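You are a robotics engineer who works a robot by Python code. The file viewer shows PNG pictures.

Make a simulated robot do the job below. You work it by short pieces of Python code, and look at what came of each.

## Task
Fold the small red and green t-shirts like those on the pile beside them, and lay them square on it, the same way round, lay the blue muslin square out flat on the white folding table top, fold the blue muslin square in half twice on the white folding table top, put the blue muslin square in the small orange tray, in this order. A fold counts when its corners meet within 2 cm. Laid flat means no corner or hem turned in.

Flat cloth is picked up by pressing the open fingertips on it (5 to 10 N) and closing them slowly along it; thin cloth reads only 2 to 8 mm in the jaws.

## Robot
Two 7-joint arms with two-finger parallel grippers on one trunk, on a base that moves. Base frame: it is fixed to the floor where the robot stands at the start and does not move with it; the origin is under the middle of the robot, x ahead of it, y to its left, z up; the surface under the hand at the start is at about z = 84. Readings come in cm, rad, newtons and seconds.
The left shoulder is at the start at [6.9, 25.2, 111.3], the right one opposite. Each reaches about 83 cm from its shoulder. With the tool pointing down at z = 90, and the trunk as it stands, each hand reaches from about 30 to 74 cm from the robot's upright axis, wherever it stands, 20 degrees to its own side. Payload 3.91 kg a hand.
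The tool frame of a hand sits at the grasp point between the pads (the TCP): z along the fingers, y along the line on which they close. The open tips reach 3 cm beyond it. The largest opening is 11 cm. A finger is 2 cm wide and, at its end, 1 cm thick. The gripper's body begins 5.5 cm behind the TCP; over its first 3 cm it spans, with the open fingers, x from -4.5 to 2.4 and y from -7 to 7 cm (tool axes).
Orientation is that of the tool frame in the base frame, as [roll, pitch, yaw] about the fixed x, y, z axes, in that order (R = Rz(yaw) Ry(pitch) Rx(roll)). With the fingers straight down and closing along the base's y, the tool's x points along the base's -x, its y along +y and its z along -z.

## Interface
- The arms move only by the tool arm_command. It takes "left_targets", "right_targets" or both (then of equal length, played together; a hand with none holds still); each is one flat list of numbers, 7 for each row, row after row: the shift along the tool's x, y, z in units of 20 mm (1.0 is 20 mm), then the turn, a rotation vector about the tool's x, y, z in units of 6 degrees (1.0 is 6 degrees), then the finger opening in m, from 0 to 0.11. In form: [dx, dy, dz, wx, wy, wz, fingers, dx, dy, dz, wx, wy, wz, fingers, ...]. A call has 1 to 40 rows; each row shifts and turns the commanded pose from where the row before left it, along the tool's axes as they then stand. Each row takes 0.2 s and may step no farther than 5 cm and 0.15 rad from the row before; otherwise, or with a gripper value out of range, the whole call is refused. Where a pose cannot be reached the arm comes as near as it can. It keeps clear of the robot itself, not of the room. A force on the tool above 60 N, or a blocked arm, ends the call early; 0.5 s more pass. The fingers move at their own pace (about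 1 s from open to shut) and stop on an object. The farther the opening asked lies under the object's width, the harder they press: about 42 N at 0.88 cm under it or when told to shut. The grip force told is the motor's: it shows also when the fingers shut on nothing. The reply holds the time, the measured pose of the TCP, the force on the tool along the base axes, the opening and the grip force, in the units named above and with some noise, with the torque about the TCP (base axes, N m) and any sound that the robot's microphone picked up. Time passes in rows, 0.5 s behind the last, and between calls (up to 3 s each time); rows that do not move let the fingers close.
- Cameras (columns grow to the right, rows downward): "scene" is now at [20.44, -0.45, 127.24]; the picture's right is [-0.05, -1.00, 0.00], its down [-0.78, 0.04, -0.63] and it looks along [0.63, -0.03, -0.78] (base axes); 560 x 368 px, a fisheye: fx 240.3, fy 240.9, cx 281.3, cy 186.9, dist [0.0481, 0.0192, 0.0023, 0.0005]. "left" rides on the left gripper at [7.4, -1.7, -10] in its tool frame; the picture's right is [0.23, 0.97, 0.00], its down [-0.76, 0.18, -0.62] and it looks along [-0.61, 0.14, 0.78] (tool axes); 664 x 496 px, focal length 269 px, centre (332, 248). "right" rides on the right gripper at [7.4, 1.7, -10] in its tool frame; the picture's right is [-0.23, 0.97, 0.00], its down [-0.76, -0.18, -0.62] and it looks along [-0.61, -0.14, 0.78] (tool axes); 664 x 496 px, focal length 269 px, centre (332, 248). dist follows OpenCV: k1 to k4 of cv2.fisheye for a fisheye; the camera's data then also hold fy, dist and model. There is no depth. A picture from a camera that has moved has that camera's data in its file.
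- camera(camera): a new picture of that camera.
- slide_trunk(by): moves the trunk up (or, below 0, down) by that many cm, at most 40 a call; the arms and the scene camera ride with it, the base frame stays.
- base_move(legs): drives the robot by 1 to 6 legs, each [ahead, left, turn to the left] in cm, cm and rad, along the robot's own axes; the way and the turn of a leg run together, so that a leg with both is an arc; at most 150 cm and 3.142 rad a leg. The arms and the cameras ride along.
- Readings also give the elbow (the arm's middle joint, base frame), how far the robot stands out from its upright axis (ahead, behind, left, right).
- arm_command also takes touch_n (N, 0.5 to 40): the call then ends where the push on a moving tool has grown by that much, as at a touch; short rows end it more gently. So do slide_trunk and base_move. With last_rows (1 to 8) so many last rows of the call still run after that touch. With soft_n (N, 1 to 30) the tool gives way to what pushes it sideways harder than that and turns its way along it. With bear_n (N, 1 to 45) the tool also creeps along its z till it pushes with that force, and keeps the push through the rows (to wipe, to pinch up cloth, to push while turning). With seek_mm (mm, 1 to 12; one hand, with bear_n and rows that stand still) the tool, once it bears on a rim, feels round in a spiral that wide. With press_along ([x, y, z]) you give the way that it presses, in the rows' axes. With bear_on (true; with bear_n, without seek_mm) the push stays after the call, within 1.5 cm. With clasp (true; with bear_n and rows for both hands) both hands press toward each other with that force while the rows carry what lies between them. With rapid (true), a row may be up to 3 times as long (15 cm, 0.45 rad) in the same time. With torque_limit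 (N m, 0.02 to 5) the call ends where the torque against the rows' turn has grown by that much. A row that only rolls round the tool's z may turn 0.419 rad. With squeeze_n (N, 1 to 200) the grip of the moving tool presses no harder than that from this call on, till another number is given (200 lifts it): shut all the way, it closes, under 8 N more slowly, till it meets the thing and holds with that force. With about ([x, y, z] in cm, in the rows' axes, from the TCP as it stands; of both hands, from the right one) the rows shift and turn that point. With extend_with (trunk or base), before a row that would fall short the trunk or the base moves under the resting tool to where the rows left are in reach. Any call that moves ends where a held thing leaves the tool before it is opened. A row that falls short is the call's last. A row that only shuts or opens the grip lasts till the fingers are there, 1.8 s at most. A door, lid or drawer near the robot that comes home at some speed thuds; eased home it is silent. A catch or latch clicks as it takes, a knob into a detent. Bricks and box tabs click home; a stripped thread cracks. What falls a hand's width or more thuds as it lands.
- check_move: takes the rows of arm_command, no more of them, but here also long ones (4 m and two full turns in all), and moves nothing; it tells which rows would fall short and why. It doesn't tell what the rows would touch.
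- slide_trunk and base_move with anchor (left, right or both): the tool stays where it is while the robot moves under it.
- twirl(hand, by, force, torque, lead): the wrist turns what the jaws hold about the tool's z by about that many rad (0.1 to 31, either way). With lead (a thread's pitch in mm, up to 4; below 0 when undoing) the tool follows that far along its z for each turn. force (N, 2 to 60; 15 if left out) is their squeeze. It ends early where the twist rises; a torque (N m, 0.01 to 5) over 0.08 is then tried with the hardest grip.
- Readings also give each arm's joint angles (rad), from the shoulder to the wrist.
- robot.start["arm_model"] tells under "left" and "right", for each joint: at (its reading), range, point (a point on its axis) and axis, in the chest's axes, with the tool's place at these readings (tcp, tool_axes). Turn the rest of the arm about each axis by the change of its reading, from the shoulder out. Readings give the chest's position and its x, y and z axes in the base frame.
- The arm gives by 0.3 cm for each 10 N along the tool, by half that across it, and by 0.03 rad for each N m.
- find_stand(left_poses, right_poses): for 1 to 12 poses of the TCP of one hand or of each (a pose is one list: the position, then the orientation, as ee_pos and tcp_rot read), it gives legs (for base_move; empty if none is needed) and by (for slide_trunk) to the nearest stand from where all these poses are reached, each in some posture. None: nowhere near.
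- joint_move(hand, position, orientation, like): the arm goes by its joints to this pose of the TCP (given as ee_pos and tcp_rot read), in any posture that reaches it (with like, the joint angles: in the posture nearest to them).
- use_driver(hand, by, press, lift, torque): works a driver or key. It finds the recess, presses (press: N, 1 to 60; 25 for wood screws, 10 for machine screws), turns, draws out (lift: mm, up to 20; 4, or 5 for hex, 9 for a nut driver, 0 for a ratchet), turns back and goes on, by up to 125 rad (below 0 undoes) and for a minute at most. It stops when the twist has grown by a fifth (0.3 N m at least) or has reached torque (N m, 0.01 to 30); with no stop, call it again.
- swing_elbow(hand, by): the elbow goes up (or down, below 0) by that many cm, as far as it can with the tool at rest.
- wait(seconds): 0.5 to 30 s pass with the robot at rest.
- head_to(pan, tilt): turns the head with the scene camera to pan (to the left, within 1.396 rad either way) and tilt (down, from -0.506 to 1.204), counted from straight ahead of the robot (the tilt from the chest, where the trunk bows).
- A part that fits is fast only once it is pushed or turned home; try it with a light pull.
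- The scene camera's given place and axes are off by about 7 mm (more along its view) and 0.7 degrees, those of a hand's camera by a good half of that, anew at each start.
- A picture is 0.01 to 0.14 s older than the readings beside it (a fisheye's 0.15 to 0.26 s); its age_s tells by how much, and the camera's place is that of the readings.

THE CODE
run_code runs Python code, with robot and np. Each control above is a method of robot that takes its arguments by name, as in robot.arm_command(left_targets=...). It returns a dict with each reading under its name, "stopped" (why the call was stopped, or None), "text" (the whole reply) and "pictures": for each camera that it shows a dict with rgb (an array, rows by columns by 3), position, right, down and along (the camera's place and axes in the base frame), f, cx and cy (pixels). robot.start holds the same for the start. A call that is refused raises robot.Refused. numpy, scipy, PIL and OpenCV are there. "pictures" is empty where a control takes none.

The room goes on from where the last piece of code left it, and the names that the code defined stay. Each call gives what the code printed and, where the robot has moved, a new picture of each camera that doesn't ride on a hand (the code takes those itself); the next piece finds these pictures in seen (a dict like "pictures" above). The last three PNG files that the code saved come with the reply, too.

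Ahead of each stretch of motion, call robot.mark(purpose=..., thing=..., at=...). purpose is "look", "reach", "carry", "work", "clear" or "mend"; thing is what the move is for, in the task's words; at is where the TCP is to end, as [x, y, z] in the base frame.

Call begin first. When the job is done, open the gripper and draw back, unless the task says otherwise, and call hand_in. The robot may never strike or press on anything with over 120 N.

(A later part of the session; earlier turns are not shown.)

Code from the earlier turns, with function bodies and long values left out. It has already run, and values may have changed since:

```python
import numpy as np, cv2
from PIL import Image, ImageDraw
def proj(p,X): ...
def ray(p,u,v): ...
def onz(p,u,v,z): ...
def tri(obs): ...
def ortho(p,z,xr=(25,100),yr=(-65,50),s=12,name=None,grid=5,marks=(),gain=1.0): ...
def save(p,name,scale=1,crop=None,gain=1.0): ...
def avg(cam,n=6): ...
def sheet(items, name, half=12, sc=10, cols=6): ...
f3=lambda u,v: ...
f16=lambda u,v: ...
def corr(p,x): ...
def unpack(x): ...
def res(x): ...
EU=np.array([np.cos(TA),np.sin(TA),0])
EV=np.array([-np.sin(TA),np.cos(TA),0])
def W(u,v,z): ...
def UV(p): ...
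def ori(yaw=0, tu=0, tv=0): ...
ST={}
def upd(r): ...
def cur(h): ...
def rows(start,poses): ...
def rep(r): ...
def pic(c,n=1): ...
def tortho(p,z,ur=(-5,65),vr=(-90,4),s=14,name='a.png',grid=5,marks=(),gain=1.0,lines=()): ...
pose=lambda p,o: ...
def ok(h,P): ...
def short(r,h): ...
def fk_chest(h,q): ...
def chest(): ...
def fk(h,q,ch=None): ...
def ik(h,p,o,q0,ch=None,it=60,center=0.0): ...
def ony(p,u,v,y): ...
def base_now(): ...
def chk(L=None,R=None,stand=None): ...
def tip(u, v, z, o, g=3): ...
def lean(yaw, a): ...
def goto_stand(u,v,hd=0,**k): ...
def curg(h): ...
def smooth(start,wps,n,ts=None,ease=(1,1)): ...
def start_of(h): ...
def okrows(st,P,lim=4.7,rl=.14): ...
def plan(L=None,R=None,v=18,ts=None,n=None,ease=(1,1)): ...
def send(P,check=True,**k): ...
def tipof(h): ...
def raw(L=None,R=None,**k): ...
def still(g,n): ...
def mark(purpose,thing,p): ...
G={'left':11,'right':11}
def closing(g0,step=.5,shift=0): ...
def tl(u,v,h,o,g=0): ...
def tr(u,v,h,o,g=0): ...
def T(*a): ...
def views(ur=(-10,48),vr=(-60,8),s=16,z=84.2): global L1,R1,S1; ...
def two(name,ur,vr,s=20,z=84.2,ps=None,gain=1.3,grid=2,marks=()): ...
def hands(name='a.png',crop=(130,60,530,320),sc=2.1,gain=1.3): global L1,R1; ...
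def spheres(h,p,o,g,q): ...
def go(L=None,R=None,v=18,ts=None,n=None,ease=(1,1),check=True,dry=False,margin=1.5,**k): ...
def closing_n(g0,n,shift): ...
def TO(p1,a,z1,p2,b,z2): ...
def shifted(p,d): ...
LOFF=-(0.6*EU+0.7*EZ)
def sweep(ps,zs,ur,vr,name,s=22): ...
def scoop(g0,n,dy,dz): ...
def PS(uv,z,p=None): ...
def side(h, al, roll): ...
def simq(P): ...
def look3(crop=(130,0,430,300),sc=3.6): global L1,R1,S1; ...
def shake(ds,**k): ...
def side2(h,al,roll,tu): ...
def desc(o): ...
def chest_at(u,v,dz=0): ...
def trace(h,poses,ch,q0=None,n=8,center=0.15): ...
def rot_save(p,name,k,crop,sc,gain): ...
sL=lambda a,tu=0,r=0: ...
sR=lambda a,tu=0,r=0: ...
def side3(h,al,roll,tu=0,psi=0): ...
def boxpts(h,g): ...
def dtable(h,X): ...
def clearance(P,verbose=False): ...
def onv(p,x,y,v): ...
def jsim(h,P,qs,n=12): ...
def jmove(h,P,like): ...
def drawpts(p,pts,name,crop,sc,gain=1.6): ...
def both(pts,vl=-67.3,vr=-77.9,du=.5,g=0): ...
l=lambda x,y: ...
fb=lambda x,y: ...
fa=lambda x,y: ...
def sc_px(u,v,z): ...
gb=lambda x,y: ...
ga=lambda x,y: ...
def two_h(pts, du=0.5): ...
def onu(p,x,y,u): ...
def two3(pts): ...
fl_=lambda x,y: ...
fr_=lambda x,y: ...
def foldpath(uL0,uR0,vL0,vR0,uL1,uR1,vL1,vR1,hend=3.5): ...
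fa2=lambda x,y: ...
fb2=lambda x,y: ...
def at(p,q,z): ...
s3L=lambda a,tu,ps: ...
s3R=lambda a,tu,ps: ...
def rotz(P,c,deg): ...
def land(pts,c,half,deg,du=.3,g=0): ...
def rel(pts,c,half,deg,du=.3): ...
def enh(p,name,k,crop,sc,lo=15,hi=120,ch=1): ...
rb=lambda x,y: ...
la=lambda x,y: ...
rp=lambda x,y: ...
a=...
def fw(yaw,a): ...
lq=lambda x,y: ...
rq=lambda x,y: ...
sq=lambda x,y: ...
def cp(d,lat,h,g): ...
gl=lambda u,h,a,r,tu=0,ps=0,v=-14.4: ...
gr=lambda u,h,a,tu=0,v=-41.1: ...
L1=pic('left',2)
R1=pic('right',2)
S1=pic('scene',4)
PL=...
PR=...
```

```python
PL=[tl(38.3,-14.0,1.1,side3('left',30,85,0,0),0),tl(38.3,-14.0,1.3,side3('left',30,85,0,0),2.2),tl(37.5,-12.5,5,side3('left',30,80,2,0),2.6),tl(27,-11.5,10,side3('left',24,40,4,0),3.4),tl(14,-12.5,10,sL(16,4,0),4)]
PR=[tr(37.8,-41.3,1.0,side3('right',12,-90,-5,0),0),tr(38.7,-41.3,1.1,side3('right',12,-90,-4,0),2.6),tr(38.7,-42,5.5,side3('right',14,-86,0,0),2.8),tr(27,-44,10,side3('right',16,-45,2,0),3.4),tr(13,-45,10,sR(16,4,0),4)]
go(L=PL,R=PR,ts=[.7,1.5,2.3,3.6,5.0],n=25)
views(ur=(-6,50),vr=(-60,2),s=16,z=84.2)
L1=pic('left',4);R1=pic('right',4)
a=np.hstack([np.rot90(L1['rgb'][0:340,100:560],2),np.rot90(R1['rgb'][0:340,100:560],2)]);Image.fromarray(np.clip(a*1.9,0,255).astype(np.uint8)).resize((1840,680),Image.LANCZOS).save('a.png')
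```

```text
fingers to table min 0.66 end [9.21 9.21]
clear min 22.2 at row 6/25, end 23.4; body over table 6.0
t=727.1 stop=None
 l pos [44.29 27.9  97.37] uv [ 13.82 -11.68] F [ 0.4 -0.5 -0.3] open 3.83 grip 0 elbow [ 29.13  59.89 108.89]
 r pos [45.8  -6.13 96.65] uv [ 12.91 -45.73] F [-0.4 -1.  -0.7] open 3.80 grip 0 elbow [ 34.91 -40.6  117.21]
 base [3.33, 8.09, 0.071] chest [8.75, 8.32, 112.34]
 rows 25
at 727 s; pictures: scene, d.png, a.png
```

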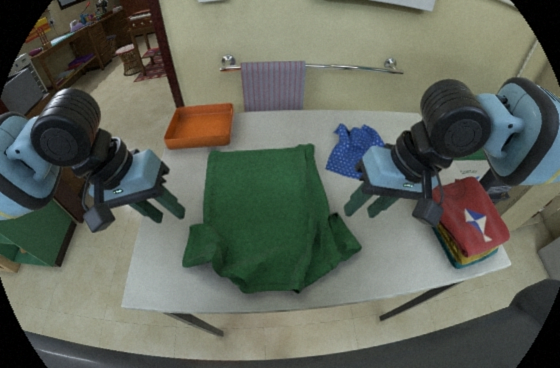

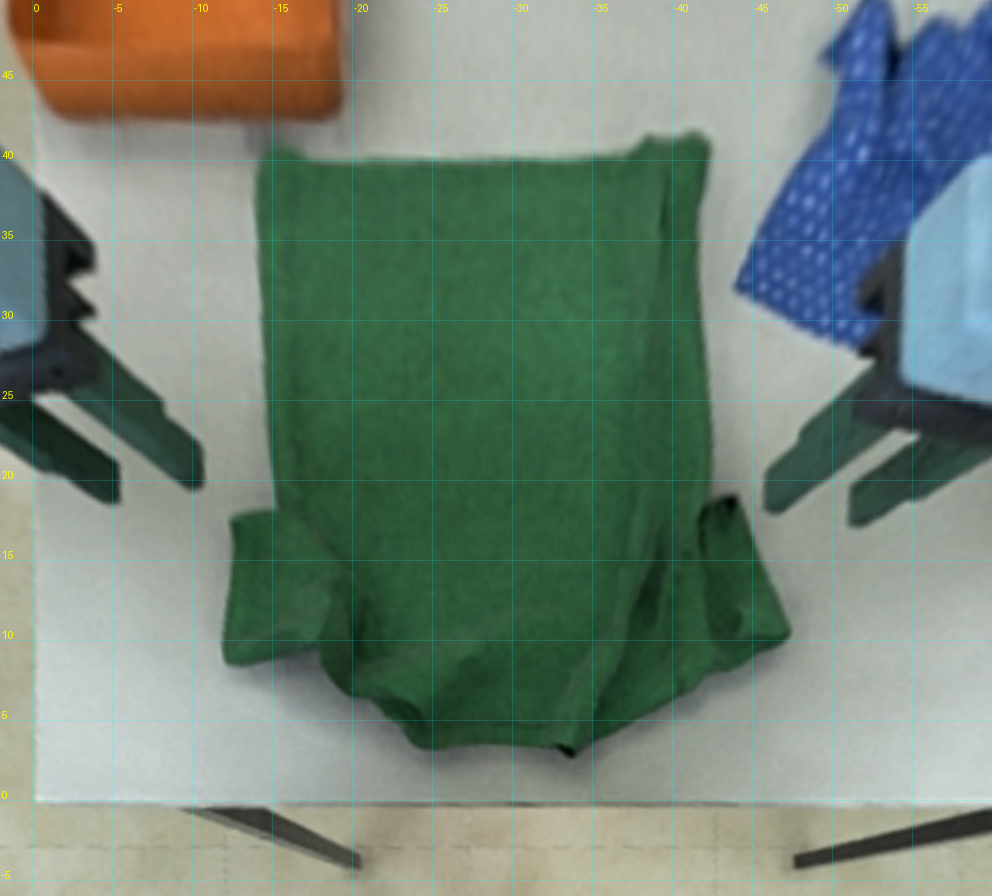

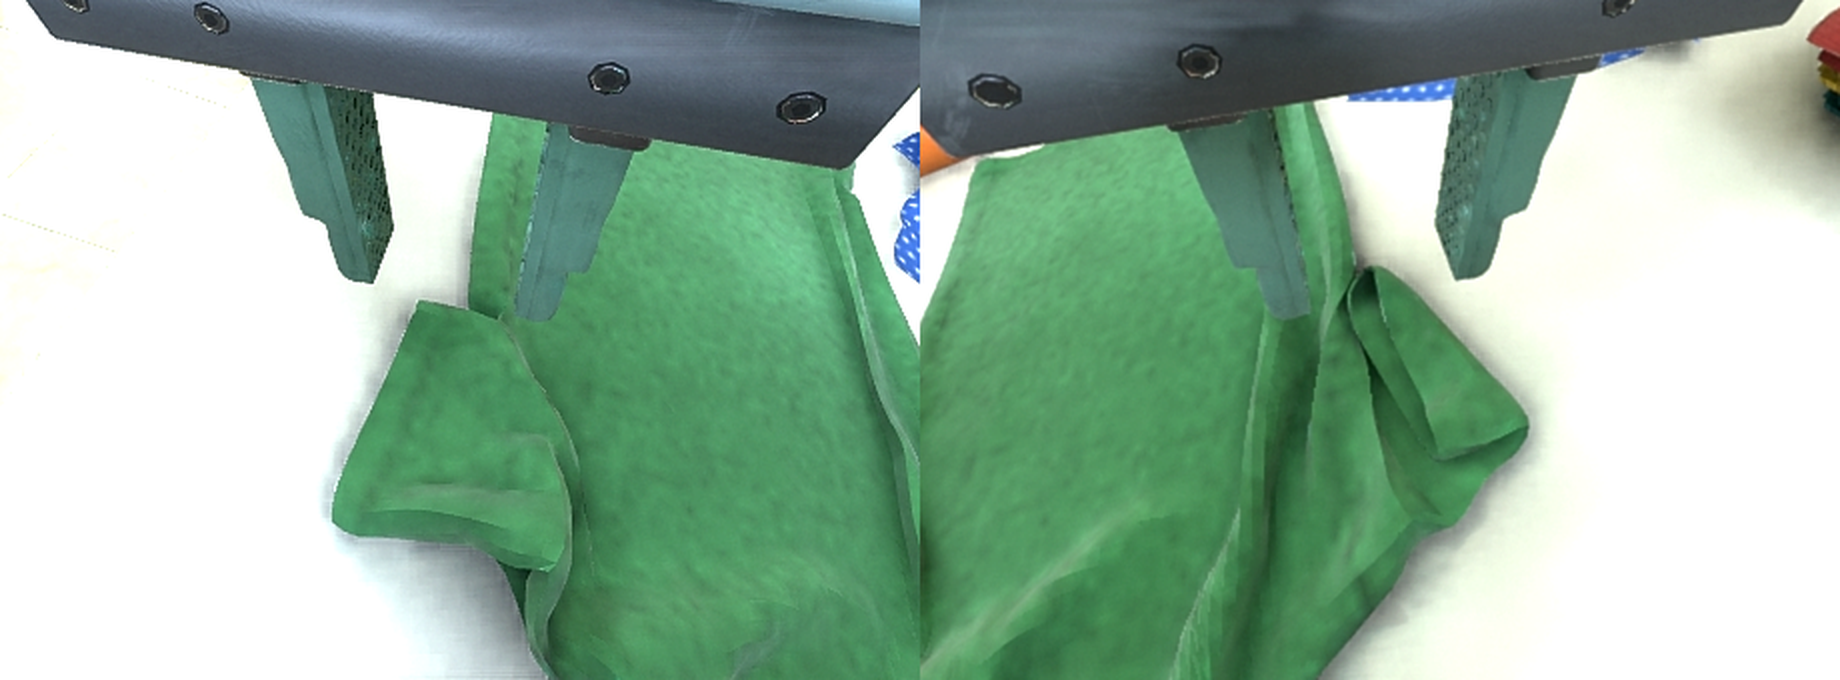

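```python
L1=pic('left',10);R1=pic('right',10)
enh(R1,'b.png',180,(240,40,400,230),5.5,25,110)
enh(L1,'a.png',180,(250,0,420,210),5,25,110)
Ls1=shifted(L1,LOFF)
ims=[]
for p,vr_ in((Ls1,(-28,-8)),(R1,(-52,-32))):
    tortho(p,84.9,ur=(2,22),vr=vr_,s=40,name='tmp.jpg',gain=2,grid=2);ims.append(np.array(Image.open('tmp.jpg')))
Image.fromarray(np.hstack(ims)).save('d.png')
```

```text
at 727 s; pictures: b.png, a.png, d.png
```

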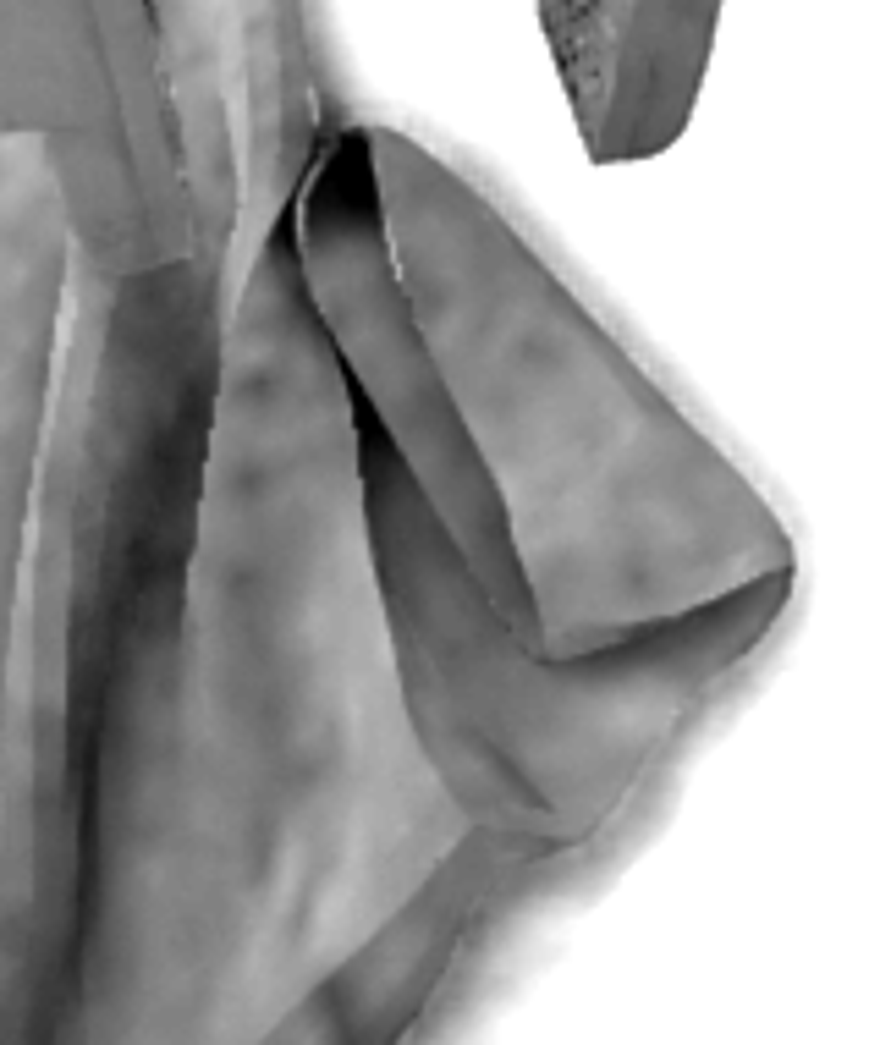

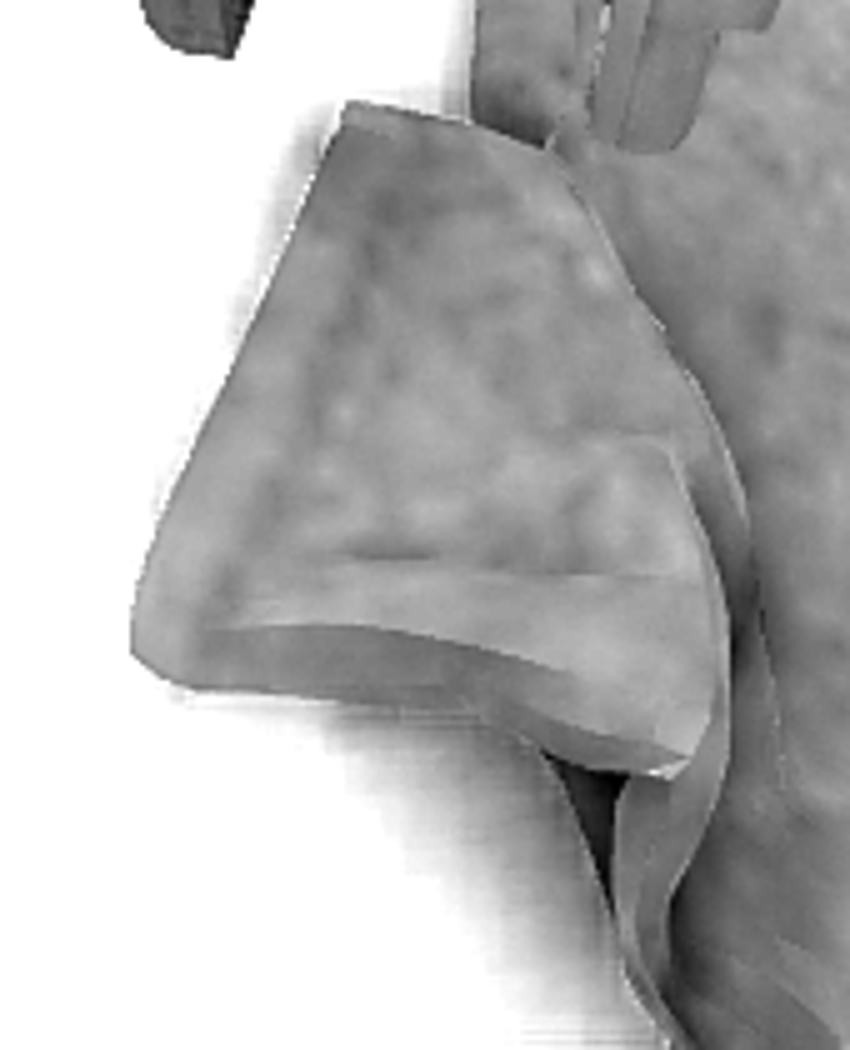

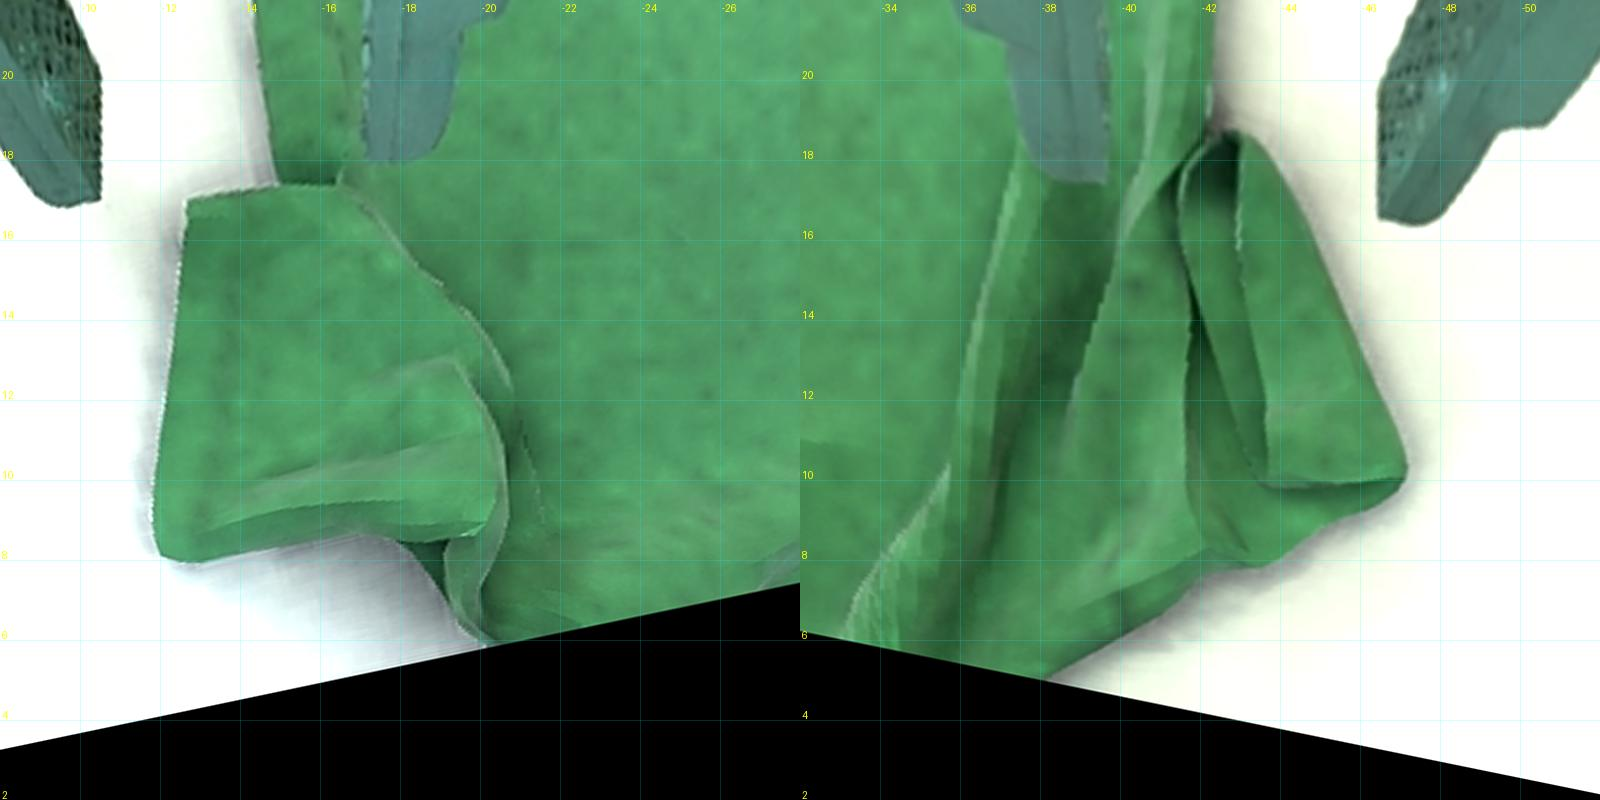

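```python
oL=sL(8,0,0);oR=sR(8,0,0)
pL=tl(12.2,-14.0,1.3,oL,0);pR=tr(13.6,-44.6,1.5,oR,0)
mark('work','small green t-shirt: smooth the sleeves outward',tl(13,-7.3,.4,oL))
go(L=[tl(12.8,-13.4,5,sL(11,2,0),1),pL],R=[tr(13.4,-44.7,5,sR(11,2,0),1),pR],v=8)
def rowsto(h,d,n,g=0):
    o=cur(h)[1];t=o.inv().apply(d[0]*EU+d[1]*EV)/2/n
    return [[t[0],t[1],t[2],0,0,0,g/100] for _ in range(n)]
r=raw(L=still(0,6)+rowsto('left',(.8,6.8),8)+still(0,1),R=still(0,6)+rowsto('right',(.2,-2.6),8)+still(0,1),bear_n=3)
views(ur=(-6,50),vr=(-60,2),s=16,z=84.2)
a=np.hstack([np.rot90(L1['rgb'][0:340,100:560],2),np.rot90(R1['rgb'][0:340,100:560],2)]);Image.fromarray(np.clip(a*1.9,0,255).astype(np.uint8)).resize((1840,680),Image.LANCZOS).save('a.png')
```

```text
fingers to table min 1.26 end [1.26 1.46]
clear min 18.3 at row 8/8, end 18.3; body over table 8.8
t=729.1 stop=None
 l pos [42.82 25.91 88.75] uv [ 12.21 -13.56] F [ 0.1 -0.5  0. ] open 0.00 grip 30 elbow [ 31.5  57.3 105.6]
 r pos [46.33 -5.4  88.25] uv [ 13.49 -45.04] F [-0.5 -0.8 -0.5] open 0.00 grip 33 elbow [ 38.71 -36.91 114.7 ]
 base [3.33, 8.09, 0.071] chest [8.75, 8.33, 112.35]
 rows 8
t=732.4 stop=None
 l pos [43.14 32.44 87.61] uv [12.99 -7.07] F [-0.2 -2.3  6.1] open 0.00 grip 30 elbow [ 26.5   61.29 105.81]
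 r pos [46.67 -7.72 87.29] uv [ 13.66 -47.38] F [-0.3  1.1  5. ] open 0.00 grip 33 elbow [ 37.41 -38.61 114.01]
 base [3.33, 8.09, 0.071] chest [8.71, 8.33, 112.35]
 tips [13.   -7.51 84.64] [ 13.67 -46.96  84.32]
at 732 s; pictures: scene, d.png, a.png
```

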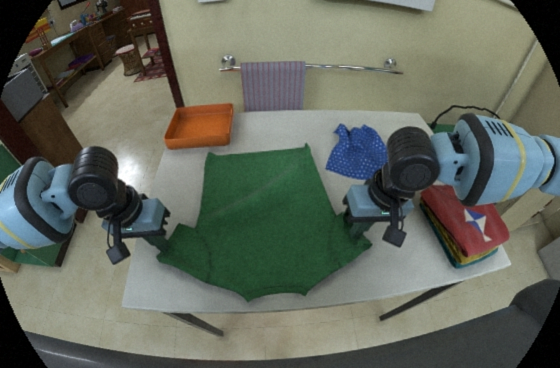

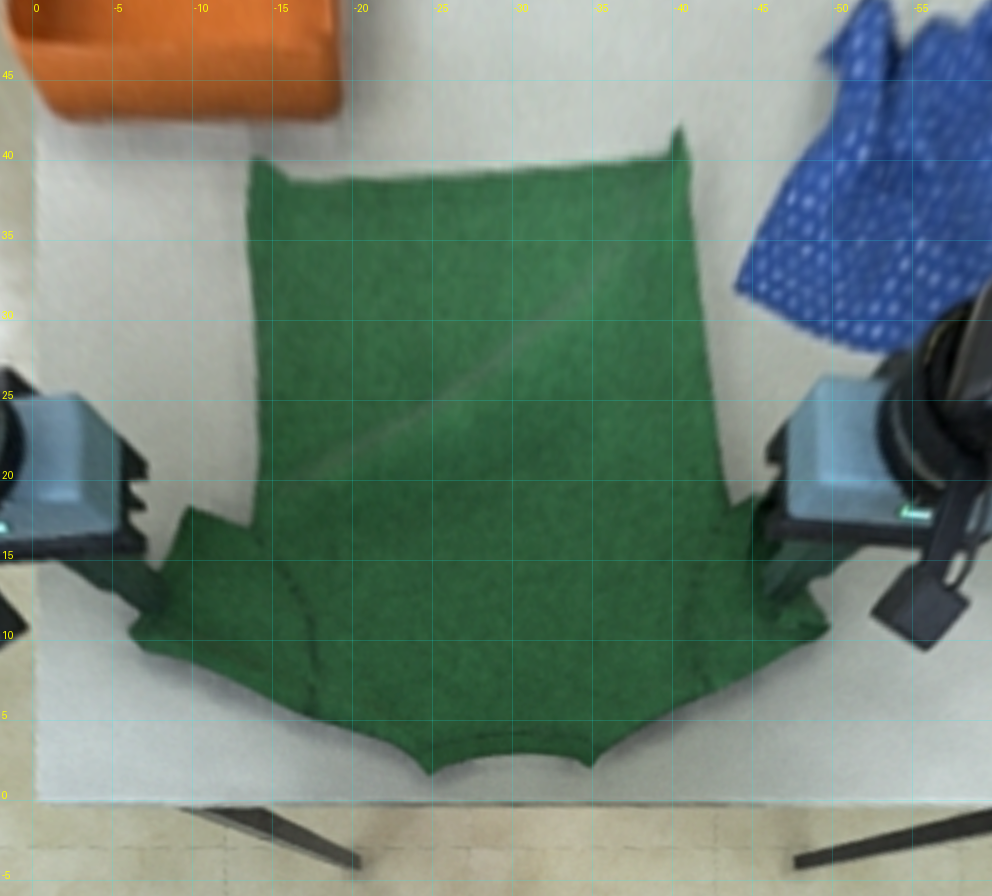

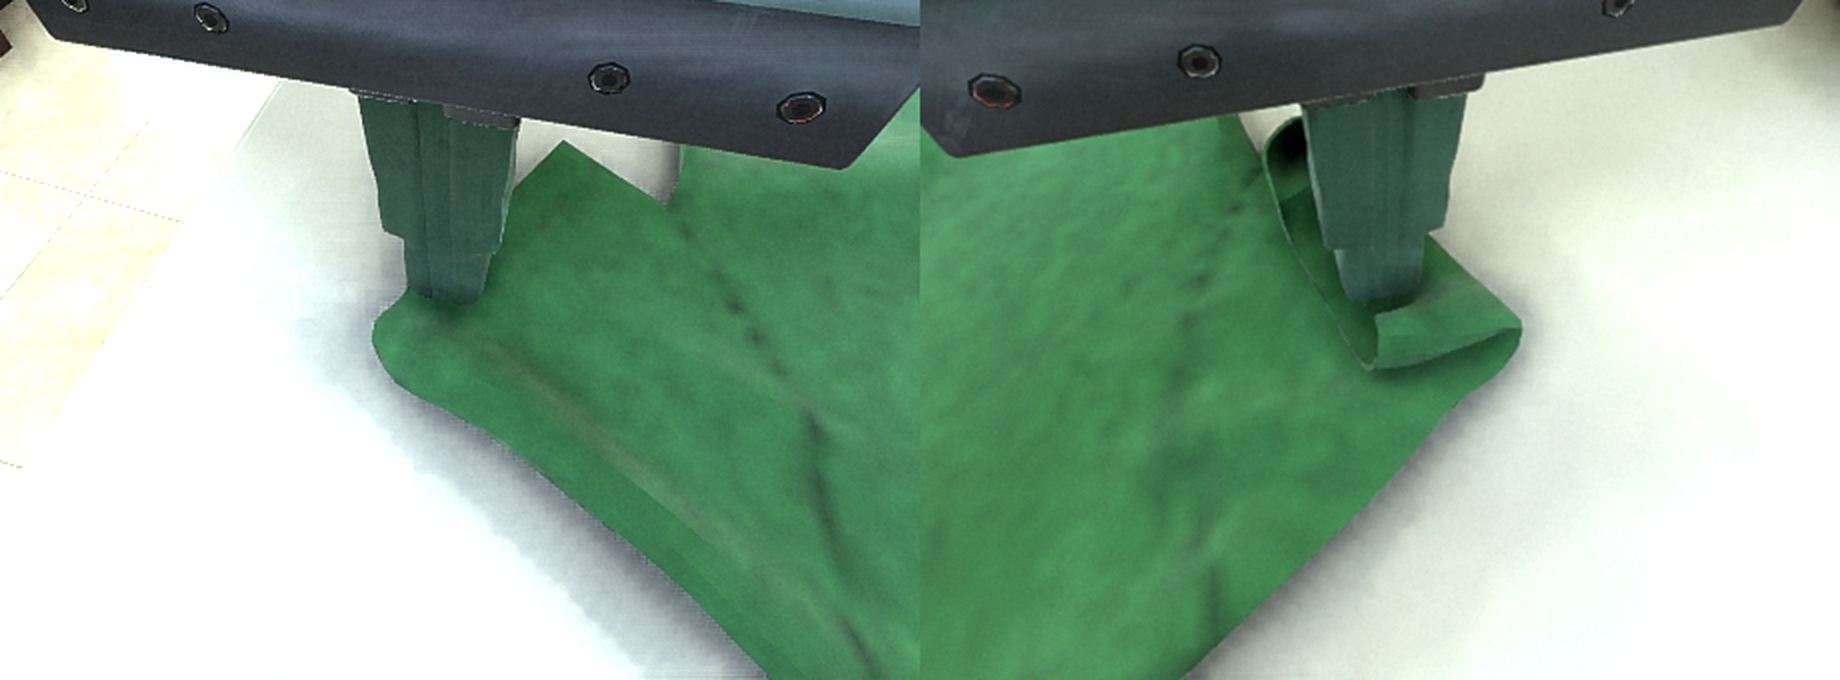

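```python
import inspect
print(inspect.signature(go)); 
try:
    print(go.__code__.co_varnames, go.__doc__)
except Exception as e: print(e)
print(tipof('left'),tipof('right'),G)
print(desc(cur('left')[1]),desc(cur('right')[1]))
views(ur=(-10,60),vr=(-90,8),s=13)
Image.fromarray(S1['rgb']).resize((1400,920),Image.LANCZOS).save('b.png')
```

```text
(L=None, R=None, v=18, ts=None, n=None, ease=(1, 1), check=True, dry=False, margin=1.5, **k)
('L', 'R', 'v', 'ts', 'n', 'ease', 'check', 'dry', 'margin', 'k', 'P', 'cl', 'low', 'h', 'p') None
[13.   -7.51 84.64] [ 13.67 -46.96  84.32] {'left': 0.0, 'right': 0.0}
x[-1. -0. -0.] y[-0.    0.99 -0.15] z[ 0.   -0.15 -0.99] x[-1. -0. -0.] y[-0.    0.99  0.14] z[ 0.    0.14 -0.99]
at 732 s; pictures: d.png, a.png, b.png
```

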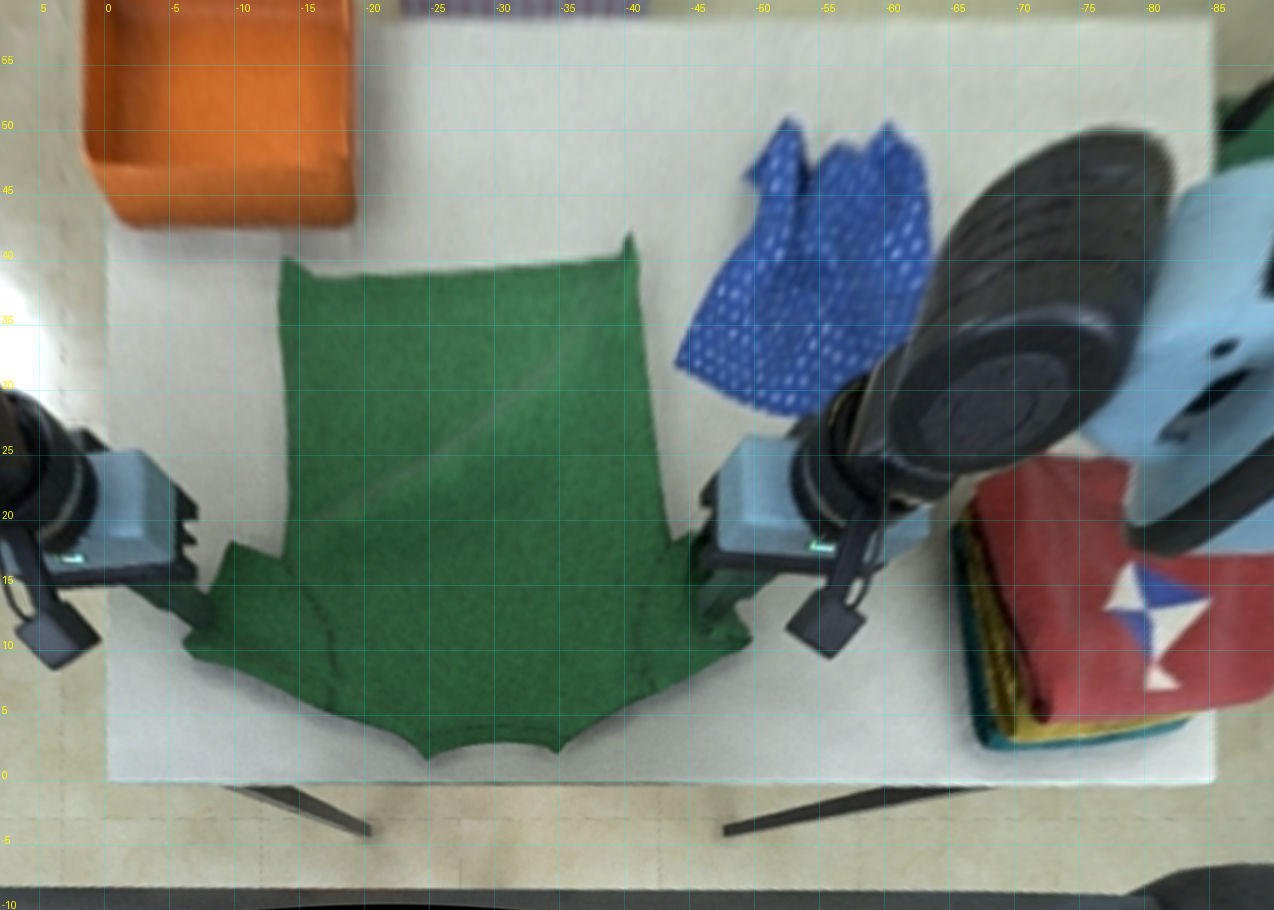

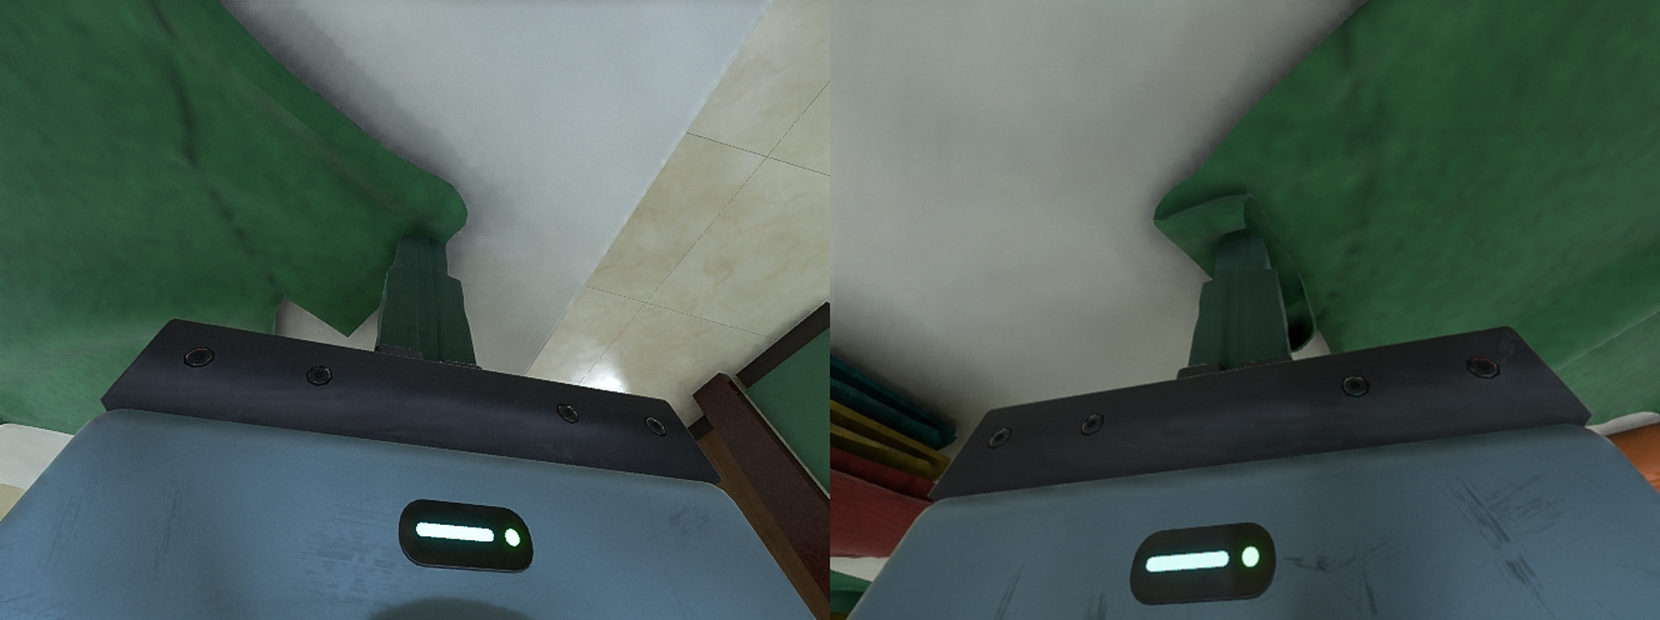

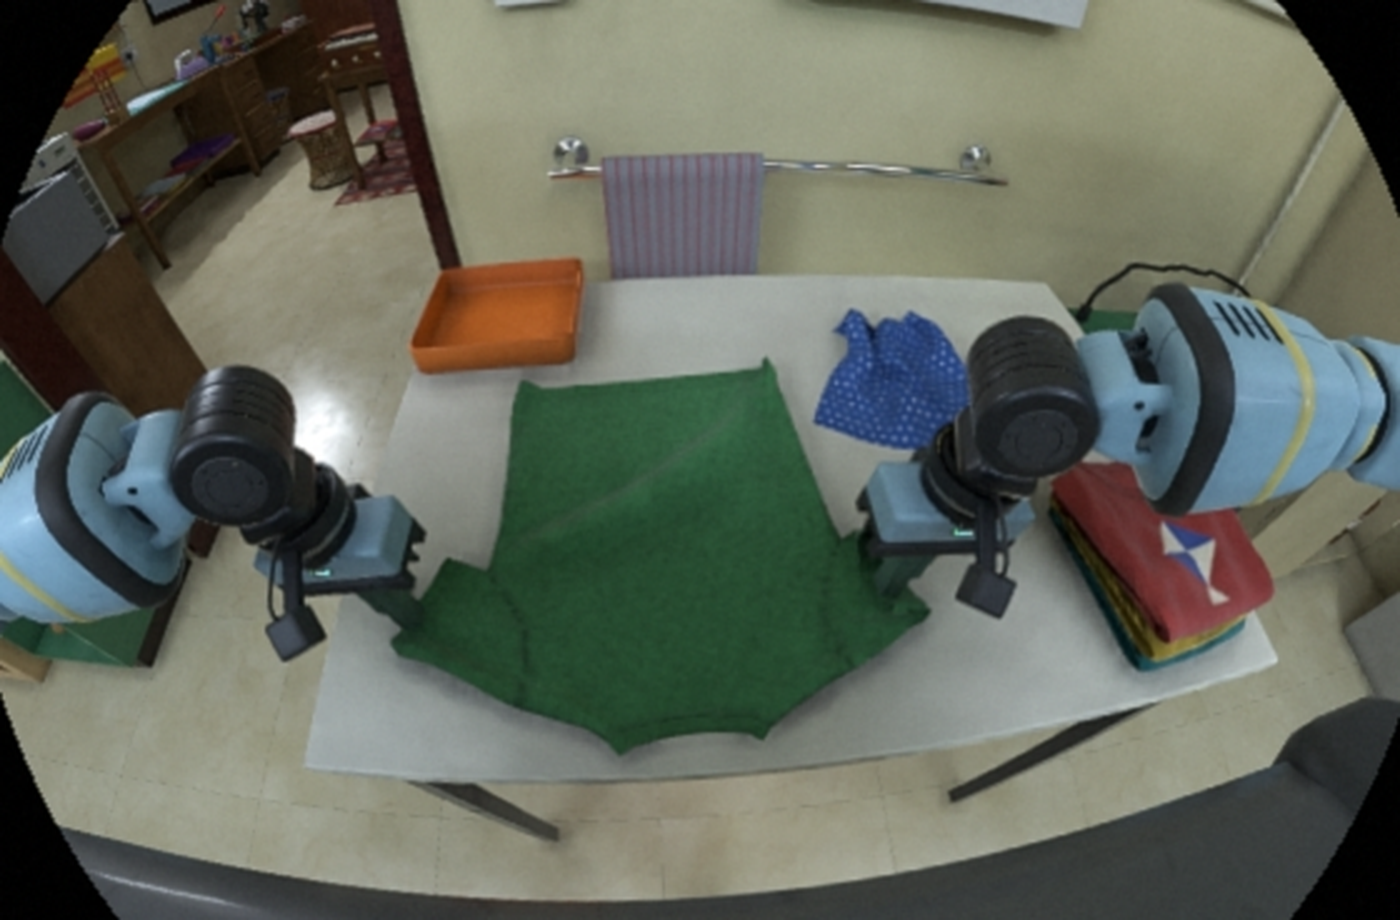

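```python
print(ST['left_joint angles'],ST['right_joint angles'])
for rr in (-178,):
  for name,Lp,Rp in [('a',[tl(14,-8,5,sL(8,2,-10),0),tl(22,-12,11,sL(8,10,-80),3),tl(31,-19,11,sL(5,15,-150),5),tl(35.5,-22,8,sL(0,16,rr),5)],
                       [tr(13.7,-46,5,sR(8,0,-10),0),tr(13,-38,11,sR(10,5,-80),2),tr(12.5,-26,11,sR(10,8,-150),3),tr(12.5,-19.5,8,sR(8,10,rr),3)])]:
    try:
        r=go(L=Lp,R=Rp,dry=True);print(r if not isinstance(r,dict) else r.keys())
    except Exception as e: print('ERR',e)
```

```text
[1.772, 0.998, -1.389, 2.194, 1.45, -1.47, 1.178] [2.229, 0.873, -1.934, 2.159, 1.564, -1.182, 1.26]
fingers to table min 1.20 end [7.79 7.57]
clear min 3.6 at row 25/25, end 3.6; body over table 8.7
  every row is in reach
[26.81 25.9  24.63 23.36 22.26 21.33 20.6  20.04 19.67 19.45 19.34 18.62 16.98 14.95 12.96 11.16  9.67  8.63  7.94  7.31  7.01  6.42  4.69  3.86  3.59]
at 732 s; pictures: scene
```

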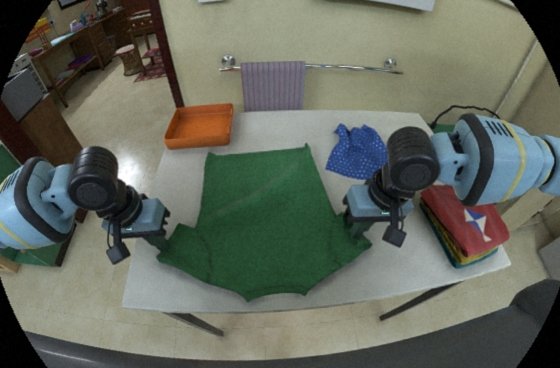

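```python
mark('reach','green t-shirt: left hem corner and left sleeve',tl(37,-13.3,1,sL(0,16,-178),5))
Lp=[tl(14,-8,5,sL(8,2,-10),0),tl(22,-12,11,sL(8,10,-80),3),tl(31,-19,11,sL(5,15,-150),5),tl(35.8,-22,8,sL(0,16,-178),5)]
Rp=[tr(13.7,-46,5,sR(8,0,-10),0),tr(13,-38,11,sR(10,5,-80),2),tr(12.5,-27,11,sR(10,8,-150),3),tr(12.5,-20.5,8,sR(8,8,-178),3)]
go(L=Lp,R=Rp)
goto_stand(-28.5,-19.5)
print(tipof('left'),tipof('right'))
views(ur=(-6,48),vr=(-58,6),s=18)
```

```text
fingers to table min 1.20 end [7.79 7.61]
clear min 3.9 at row 25/25, end 3.9; body over table 8.7
t=738.0 stop=None
 l pos [66.21 19.18 95.02] uv [ 35.06 -21.93] F [ 0.  -0.6  0. ] open 4.85 grip 0 elbow [ 41.03  42.19 111.61]
 r pos [43.32 18.56 94.53] uv [ 12.19 -20.93] F [-0.6 -1.  -0.4] open 3.00 grip 0 elbow [ 45.01 -14.49 117.81]
 base [3.33, 8.09, 0.071] chest [8.74, 8.36, 112.38]
 rows 25
t=739.6 stop=None
 l pos [65.49 28.09 95.01] uv [ 34.98 -13.  ] F [ 0.2 -1.  -0.4] open 4.85 grip 0 elbow [ 40.3   51.21 111.6 ]
 r pos [42.65 27.44 94.57] uv [ 12.15 -12.02] F [-0.5 -1.  -0.5] open 3.00 grip 0 elbow [ 44.3   -5.59 117.89]
 base [3.08, 16.87, 0.067] chest [8.0, 17.33, 112.4]
stand [-28.07 -19.76] -0.23118277262348463
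[ 35.79 -12.99  92.12] [ 12.55 -11.61  91.63]
at 740 s; pictures: scene, d.png, a.png
```

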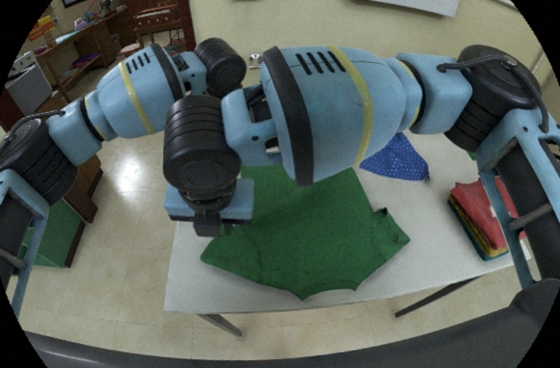

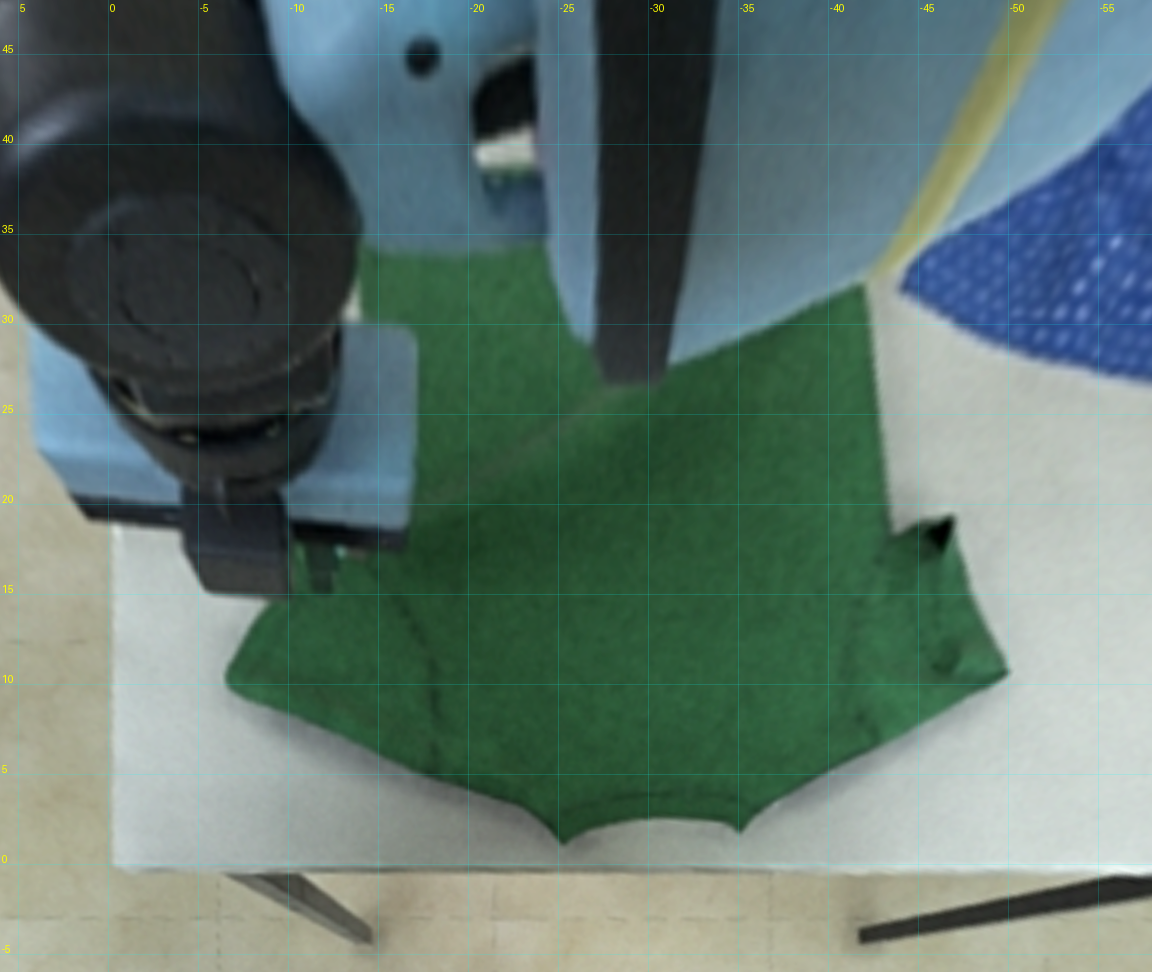

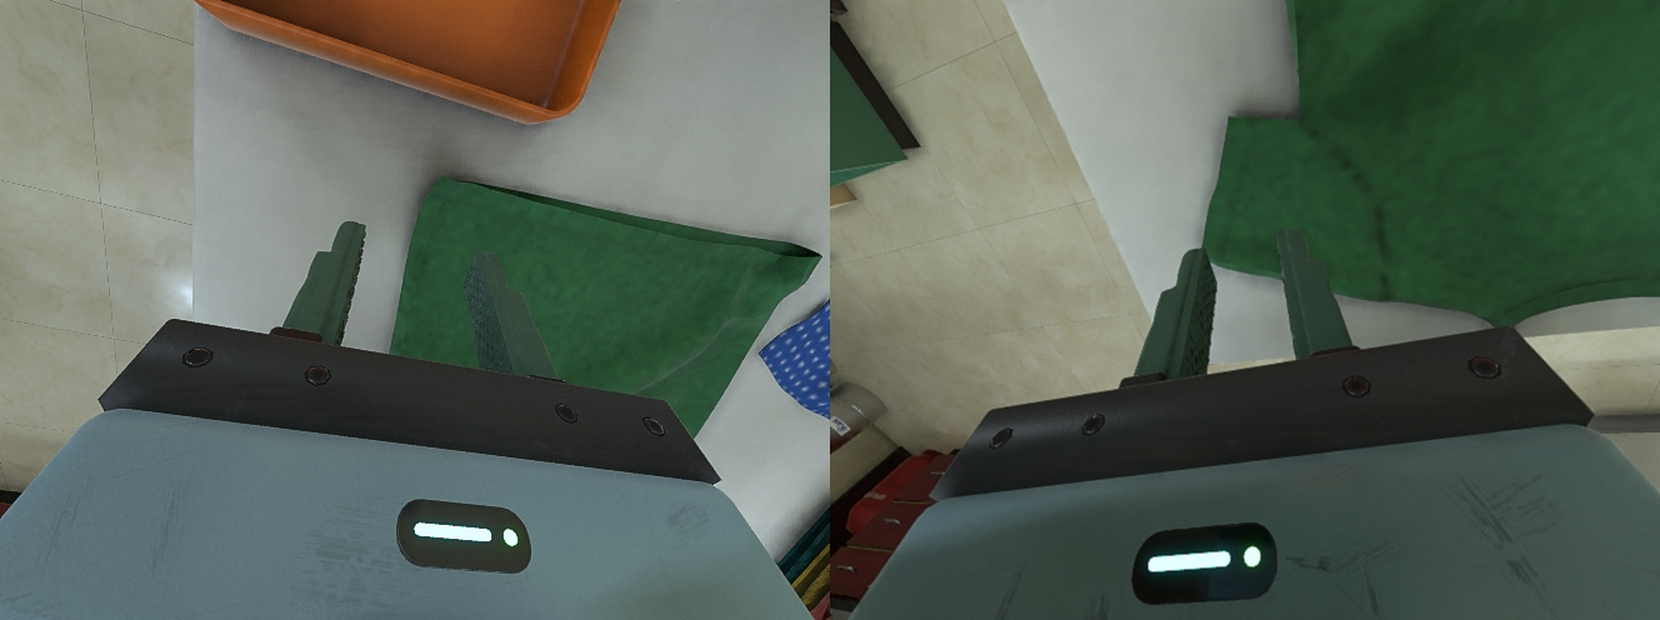

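```python
for z in (84.3,85.3,86.3): print(z,'hem corner L',at(L1,(352,142),z),'side',at(L1,(330,190),z),at(L1,(316,270),z),'hemR',at(L1,(657,205),z))
tortho(L1,85.3,ur=(24,48),vr=(-30,-2),s=28,name='a.png',grid=2,gain=1.5)
tortho(R1,84.5,ur=(0,28),vr=(-32,0),s=28,name='b.png',grid=2,gain=1.7)
print('cuff', [at(R1,q,84.6) for q in [(319,94),(375,93),(301,190),(306,212)]])
print('table left edge',at(R1,(140,0),83.7),at(R1,(254,240),83.7),at(L1,(156,50),84.4),at(L1,(155,240),84.4))
```

```text
84.3 hem corner L [ 39.1 -14.2] side [ 35.1 -13.5] [ 27.5 -14.2] hemR [ 41.3 -43.6]
85.3 hem corner L [ 39.1 -14.1] side [ 35.2 -13.4] [ 28.  -14.1] hemR [ 41.2 -42.1]
86.3 hem corner L [ 39.1 -14. ] side [ 35.4 -13.3] [ 28.5 -13.9] hemR [ 41.1 -40.7]
cuff [array([ 18.1, -11. ]), array([ 17.3, -14.7]), array([11.9, -7.6]), array([ 9.9, -7.4])]
table left edge [26.3 -0.6] [ 7.5 -0.8] [41.1  0.1] [27.2 -0.1]
at 740 s; pictures: a.png, b.png
```

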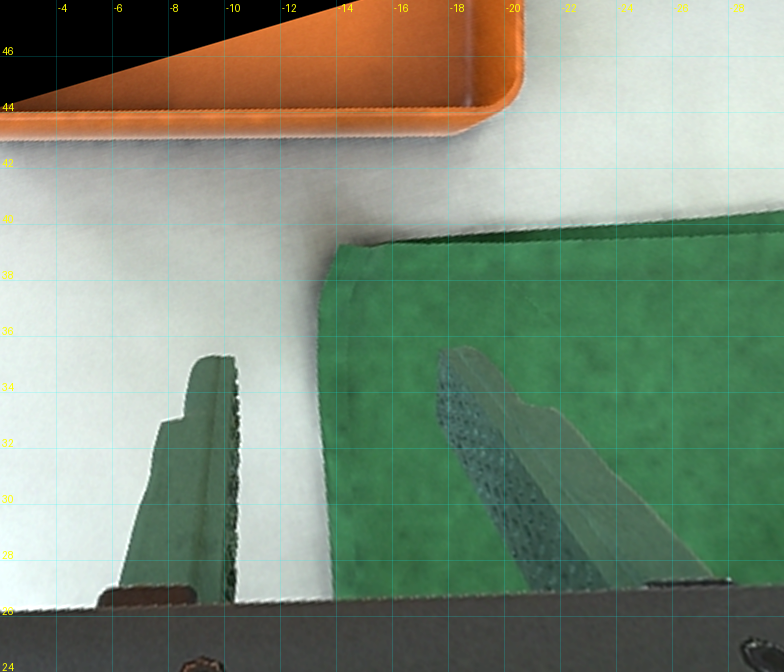

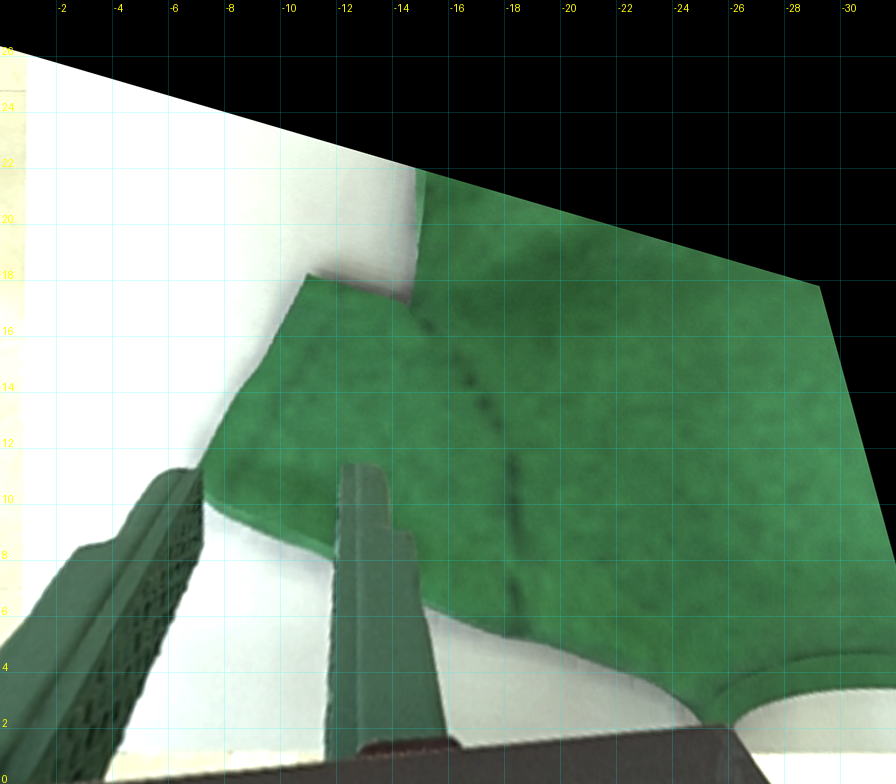

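```python
mark('reach','green t-shirt: left hem corner and left sleeve',tl(37.3,-13.0,.4,sL(0,16,-178),4.2))
go(L=[tl(36.6,-12.9,3.5,sL(0,16,-178),4.2),tl(37.2,-13.0,.9,sL(0,16,-178),4.2)],R=[tr(12.6,-11.2,3.5,sR(5,8,-178),3),tr(12.8,-11.1,1.0,sR(4,8,-178),3)],v=12)
raw(L=still(4.2,5)+closing_n(4.2,7,1),R=still(3,5)+closing_n(3,7,1),bear_n=5)
print(tipof('left'),tipof('right'))
views(ur=(-6,48),vr=(-58,6),s=18)
```

```text
fingers to table min 0.69 end [0.69 0.78]
clear min 3.3 at row 4/4, end 3.3; body over table 7.9
t=740.8 stop=None
 l pos [66.87 28.29 88.33] uv [ 36.37 -12.89] F [ 0.  -0.8 -0.2] open 4.15 grip 0 elbow [ 40.3   50.19 108.01]
 r pos [42.86 28.22 87.71] uv [ 12.41 -11.26] F [-0.5 -1.  -0.3] open 3.00 grip 0 elbow [ 44.49  -2.9  114.09]
 base [3.07, 16.91, 0.067] chest [8.0, 17.44, 112.38]
 rows 4
t=743.7 stop=None
 l pos [67.26 26.26 87.82] uv [ 36.61 -14.95] F [-0.9  0.4  5.6] open 0.20 grip 40 elbow [ 40.71  48.19 107.6 ]
 r pos [42.89 26.95 87.13] uv [ 12.35 -12.53] F [-0.4  0.4  5.6] open 0.00 grip 32 elbow [ 44.7   -4.11 113.79]
 base [3.07, 16.91, 0.067] chest [7.91, 17.46, 112.38]
 tips [ 37.45 -14.95  84.94] [ 12.78 -12.31  84.17]
[ 37.45 -14.95  84.94] [ 12.78 -12.31  84.17]
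at 744 s; pictures: scene, d.png, a.png
```

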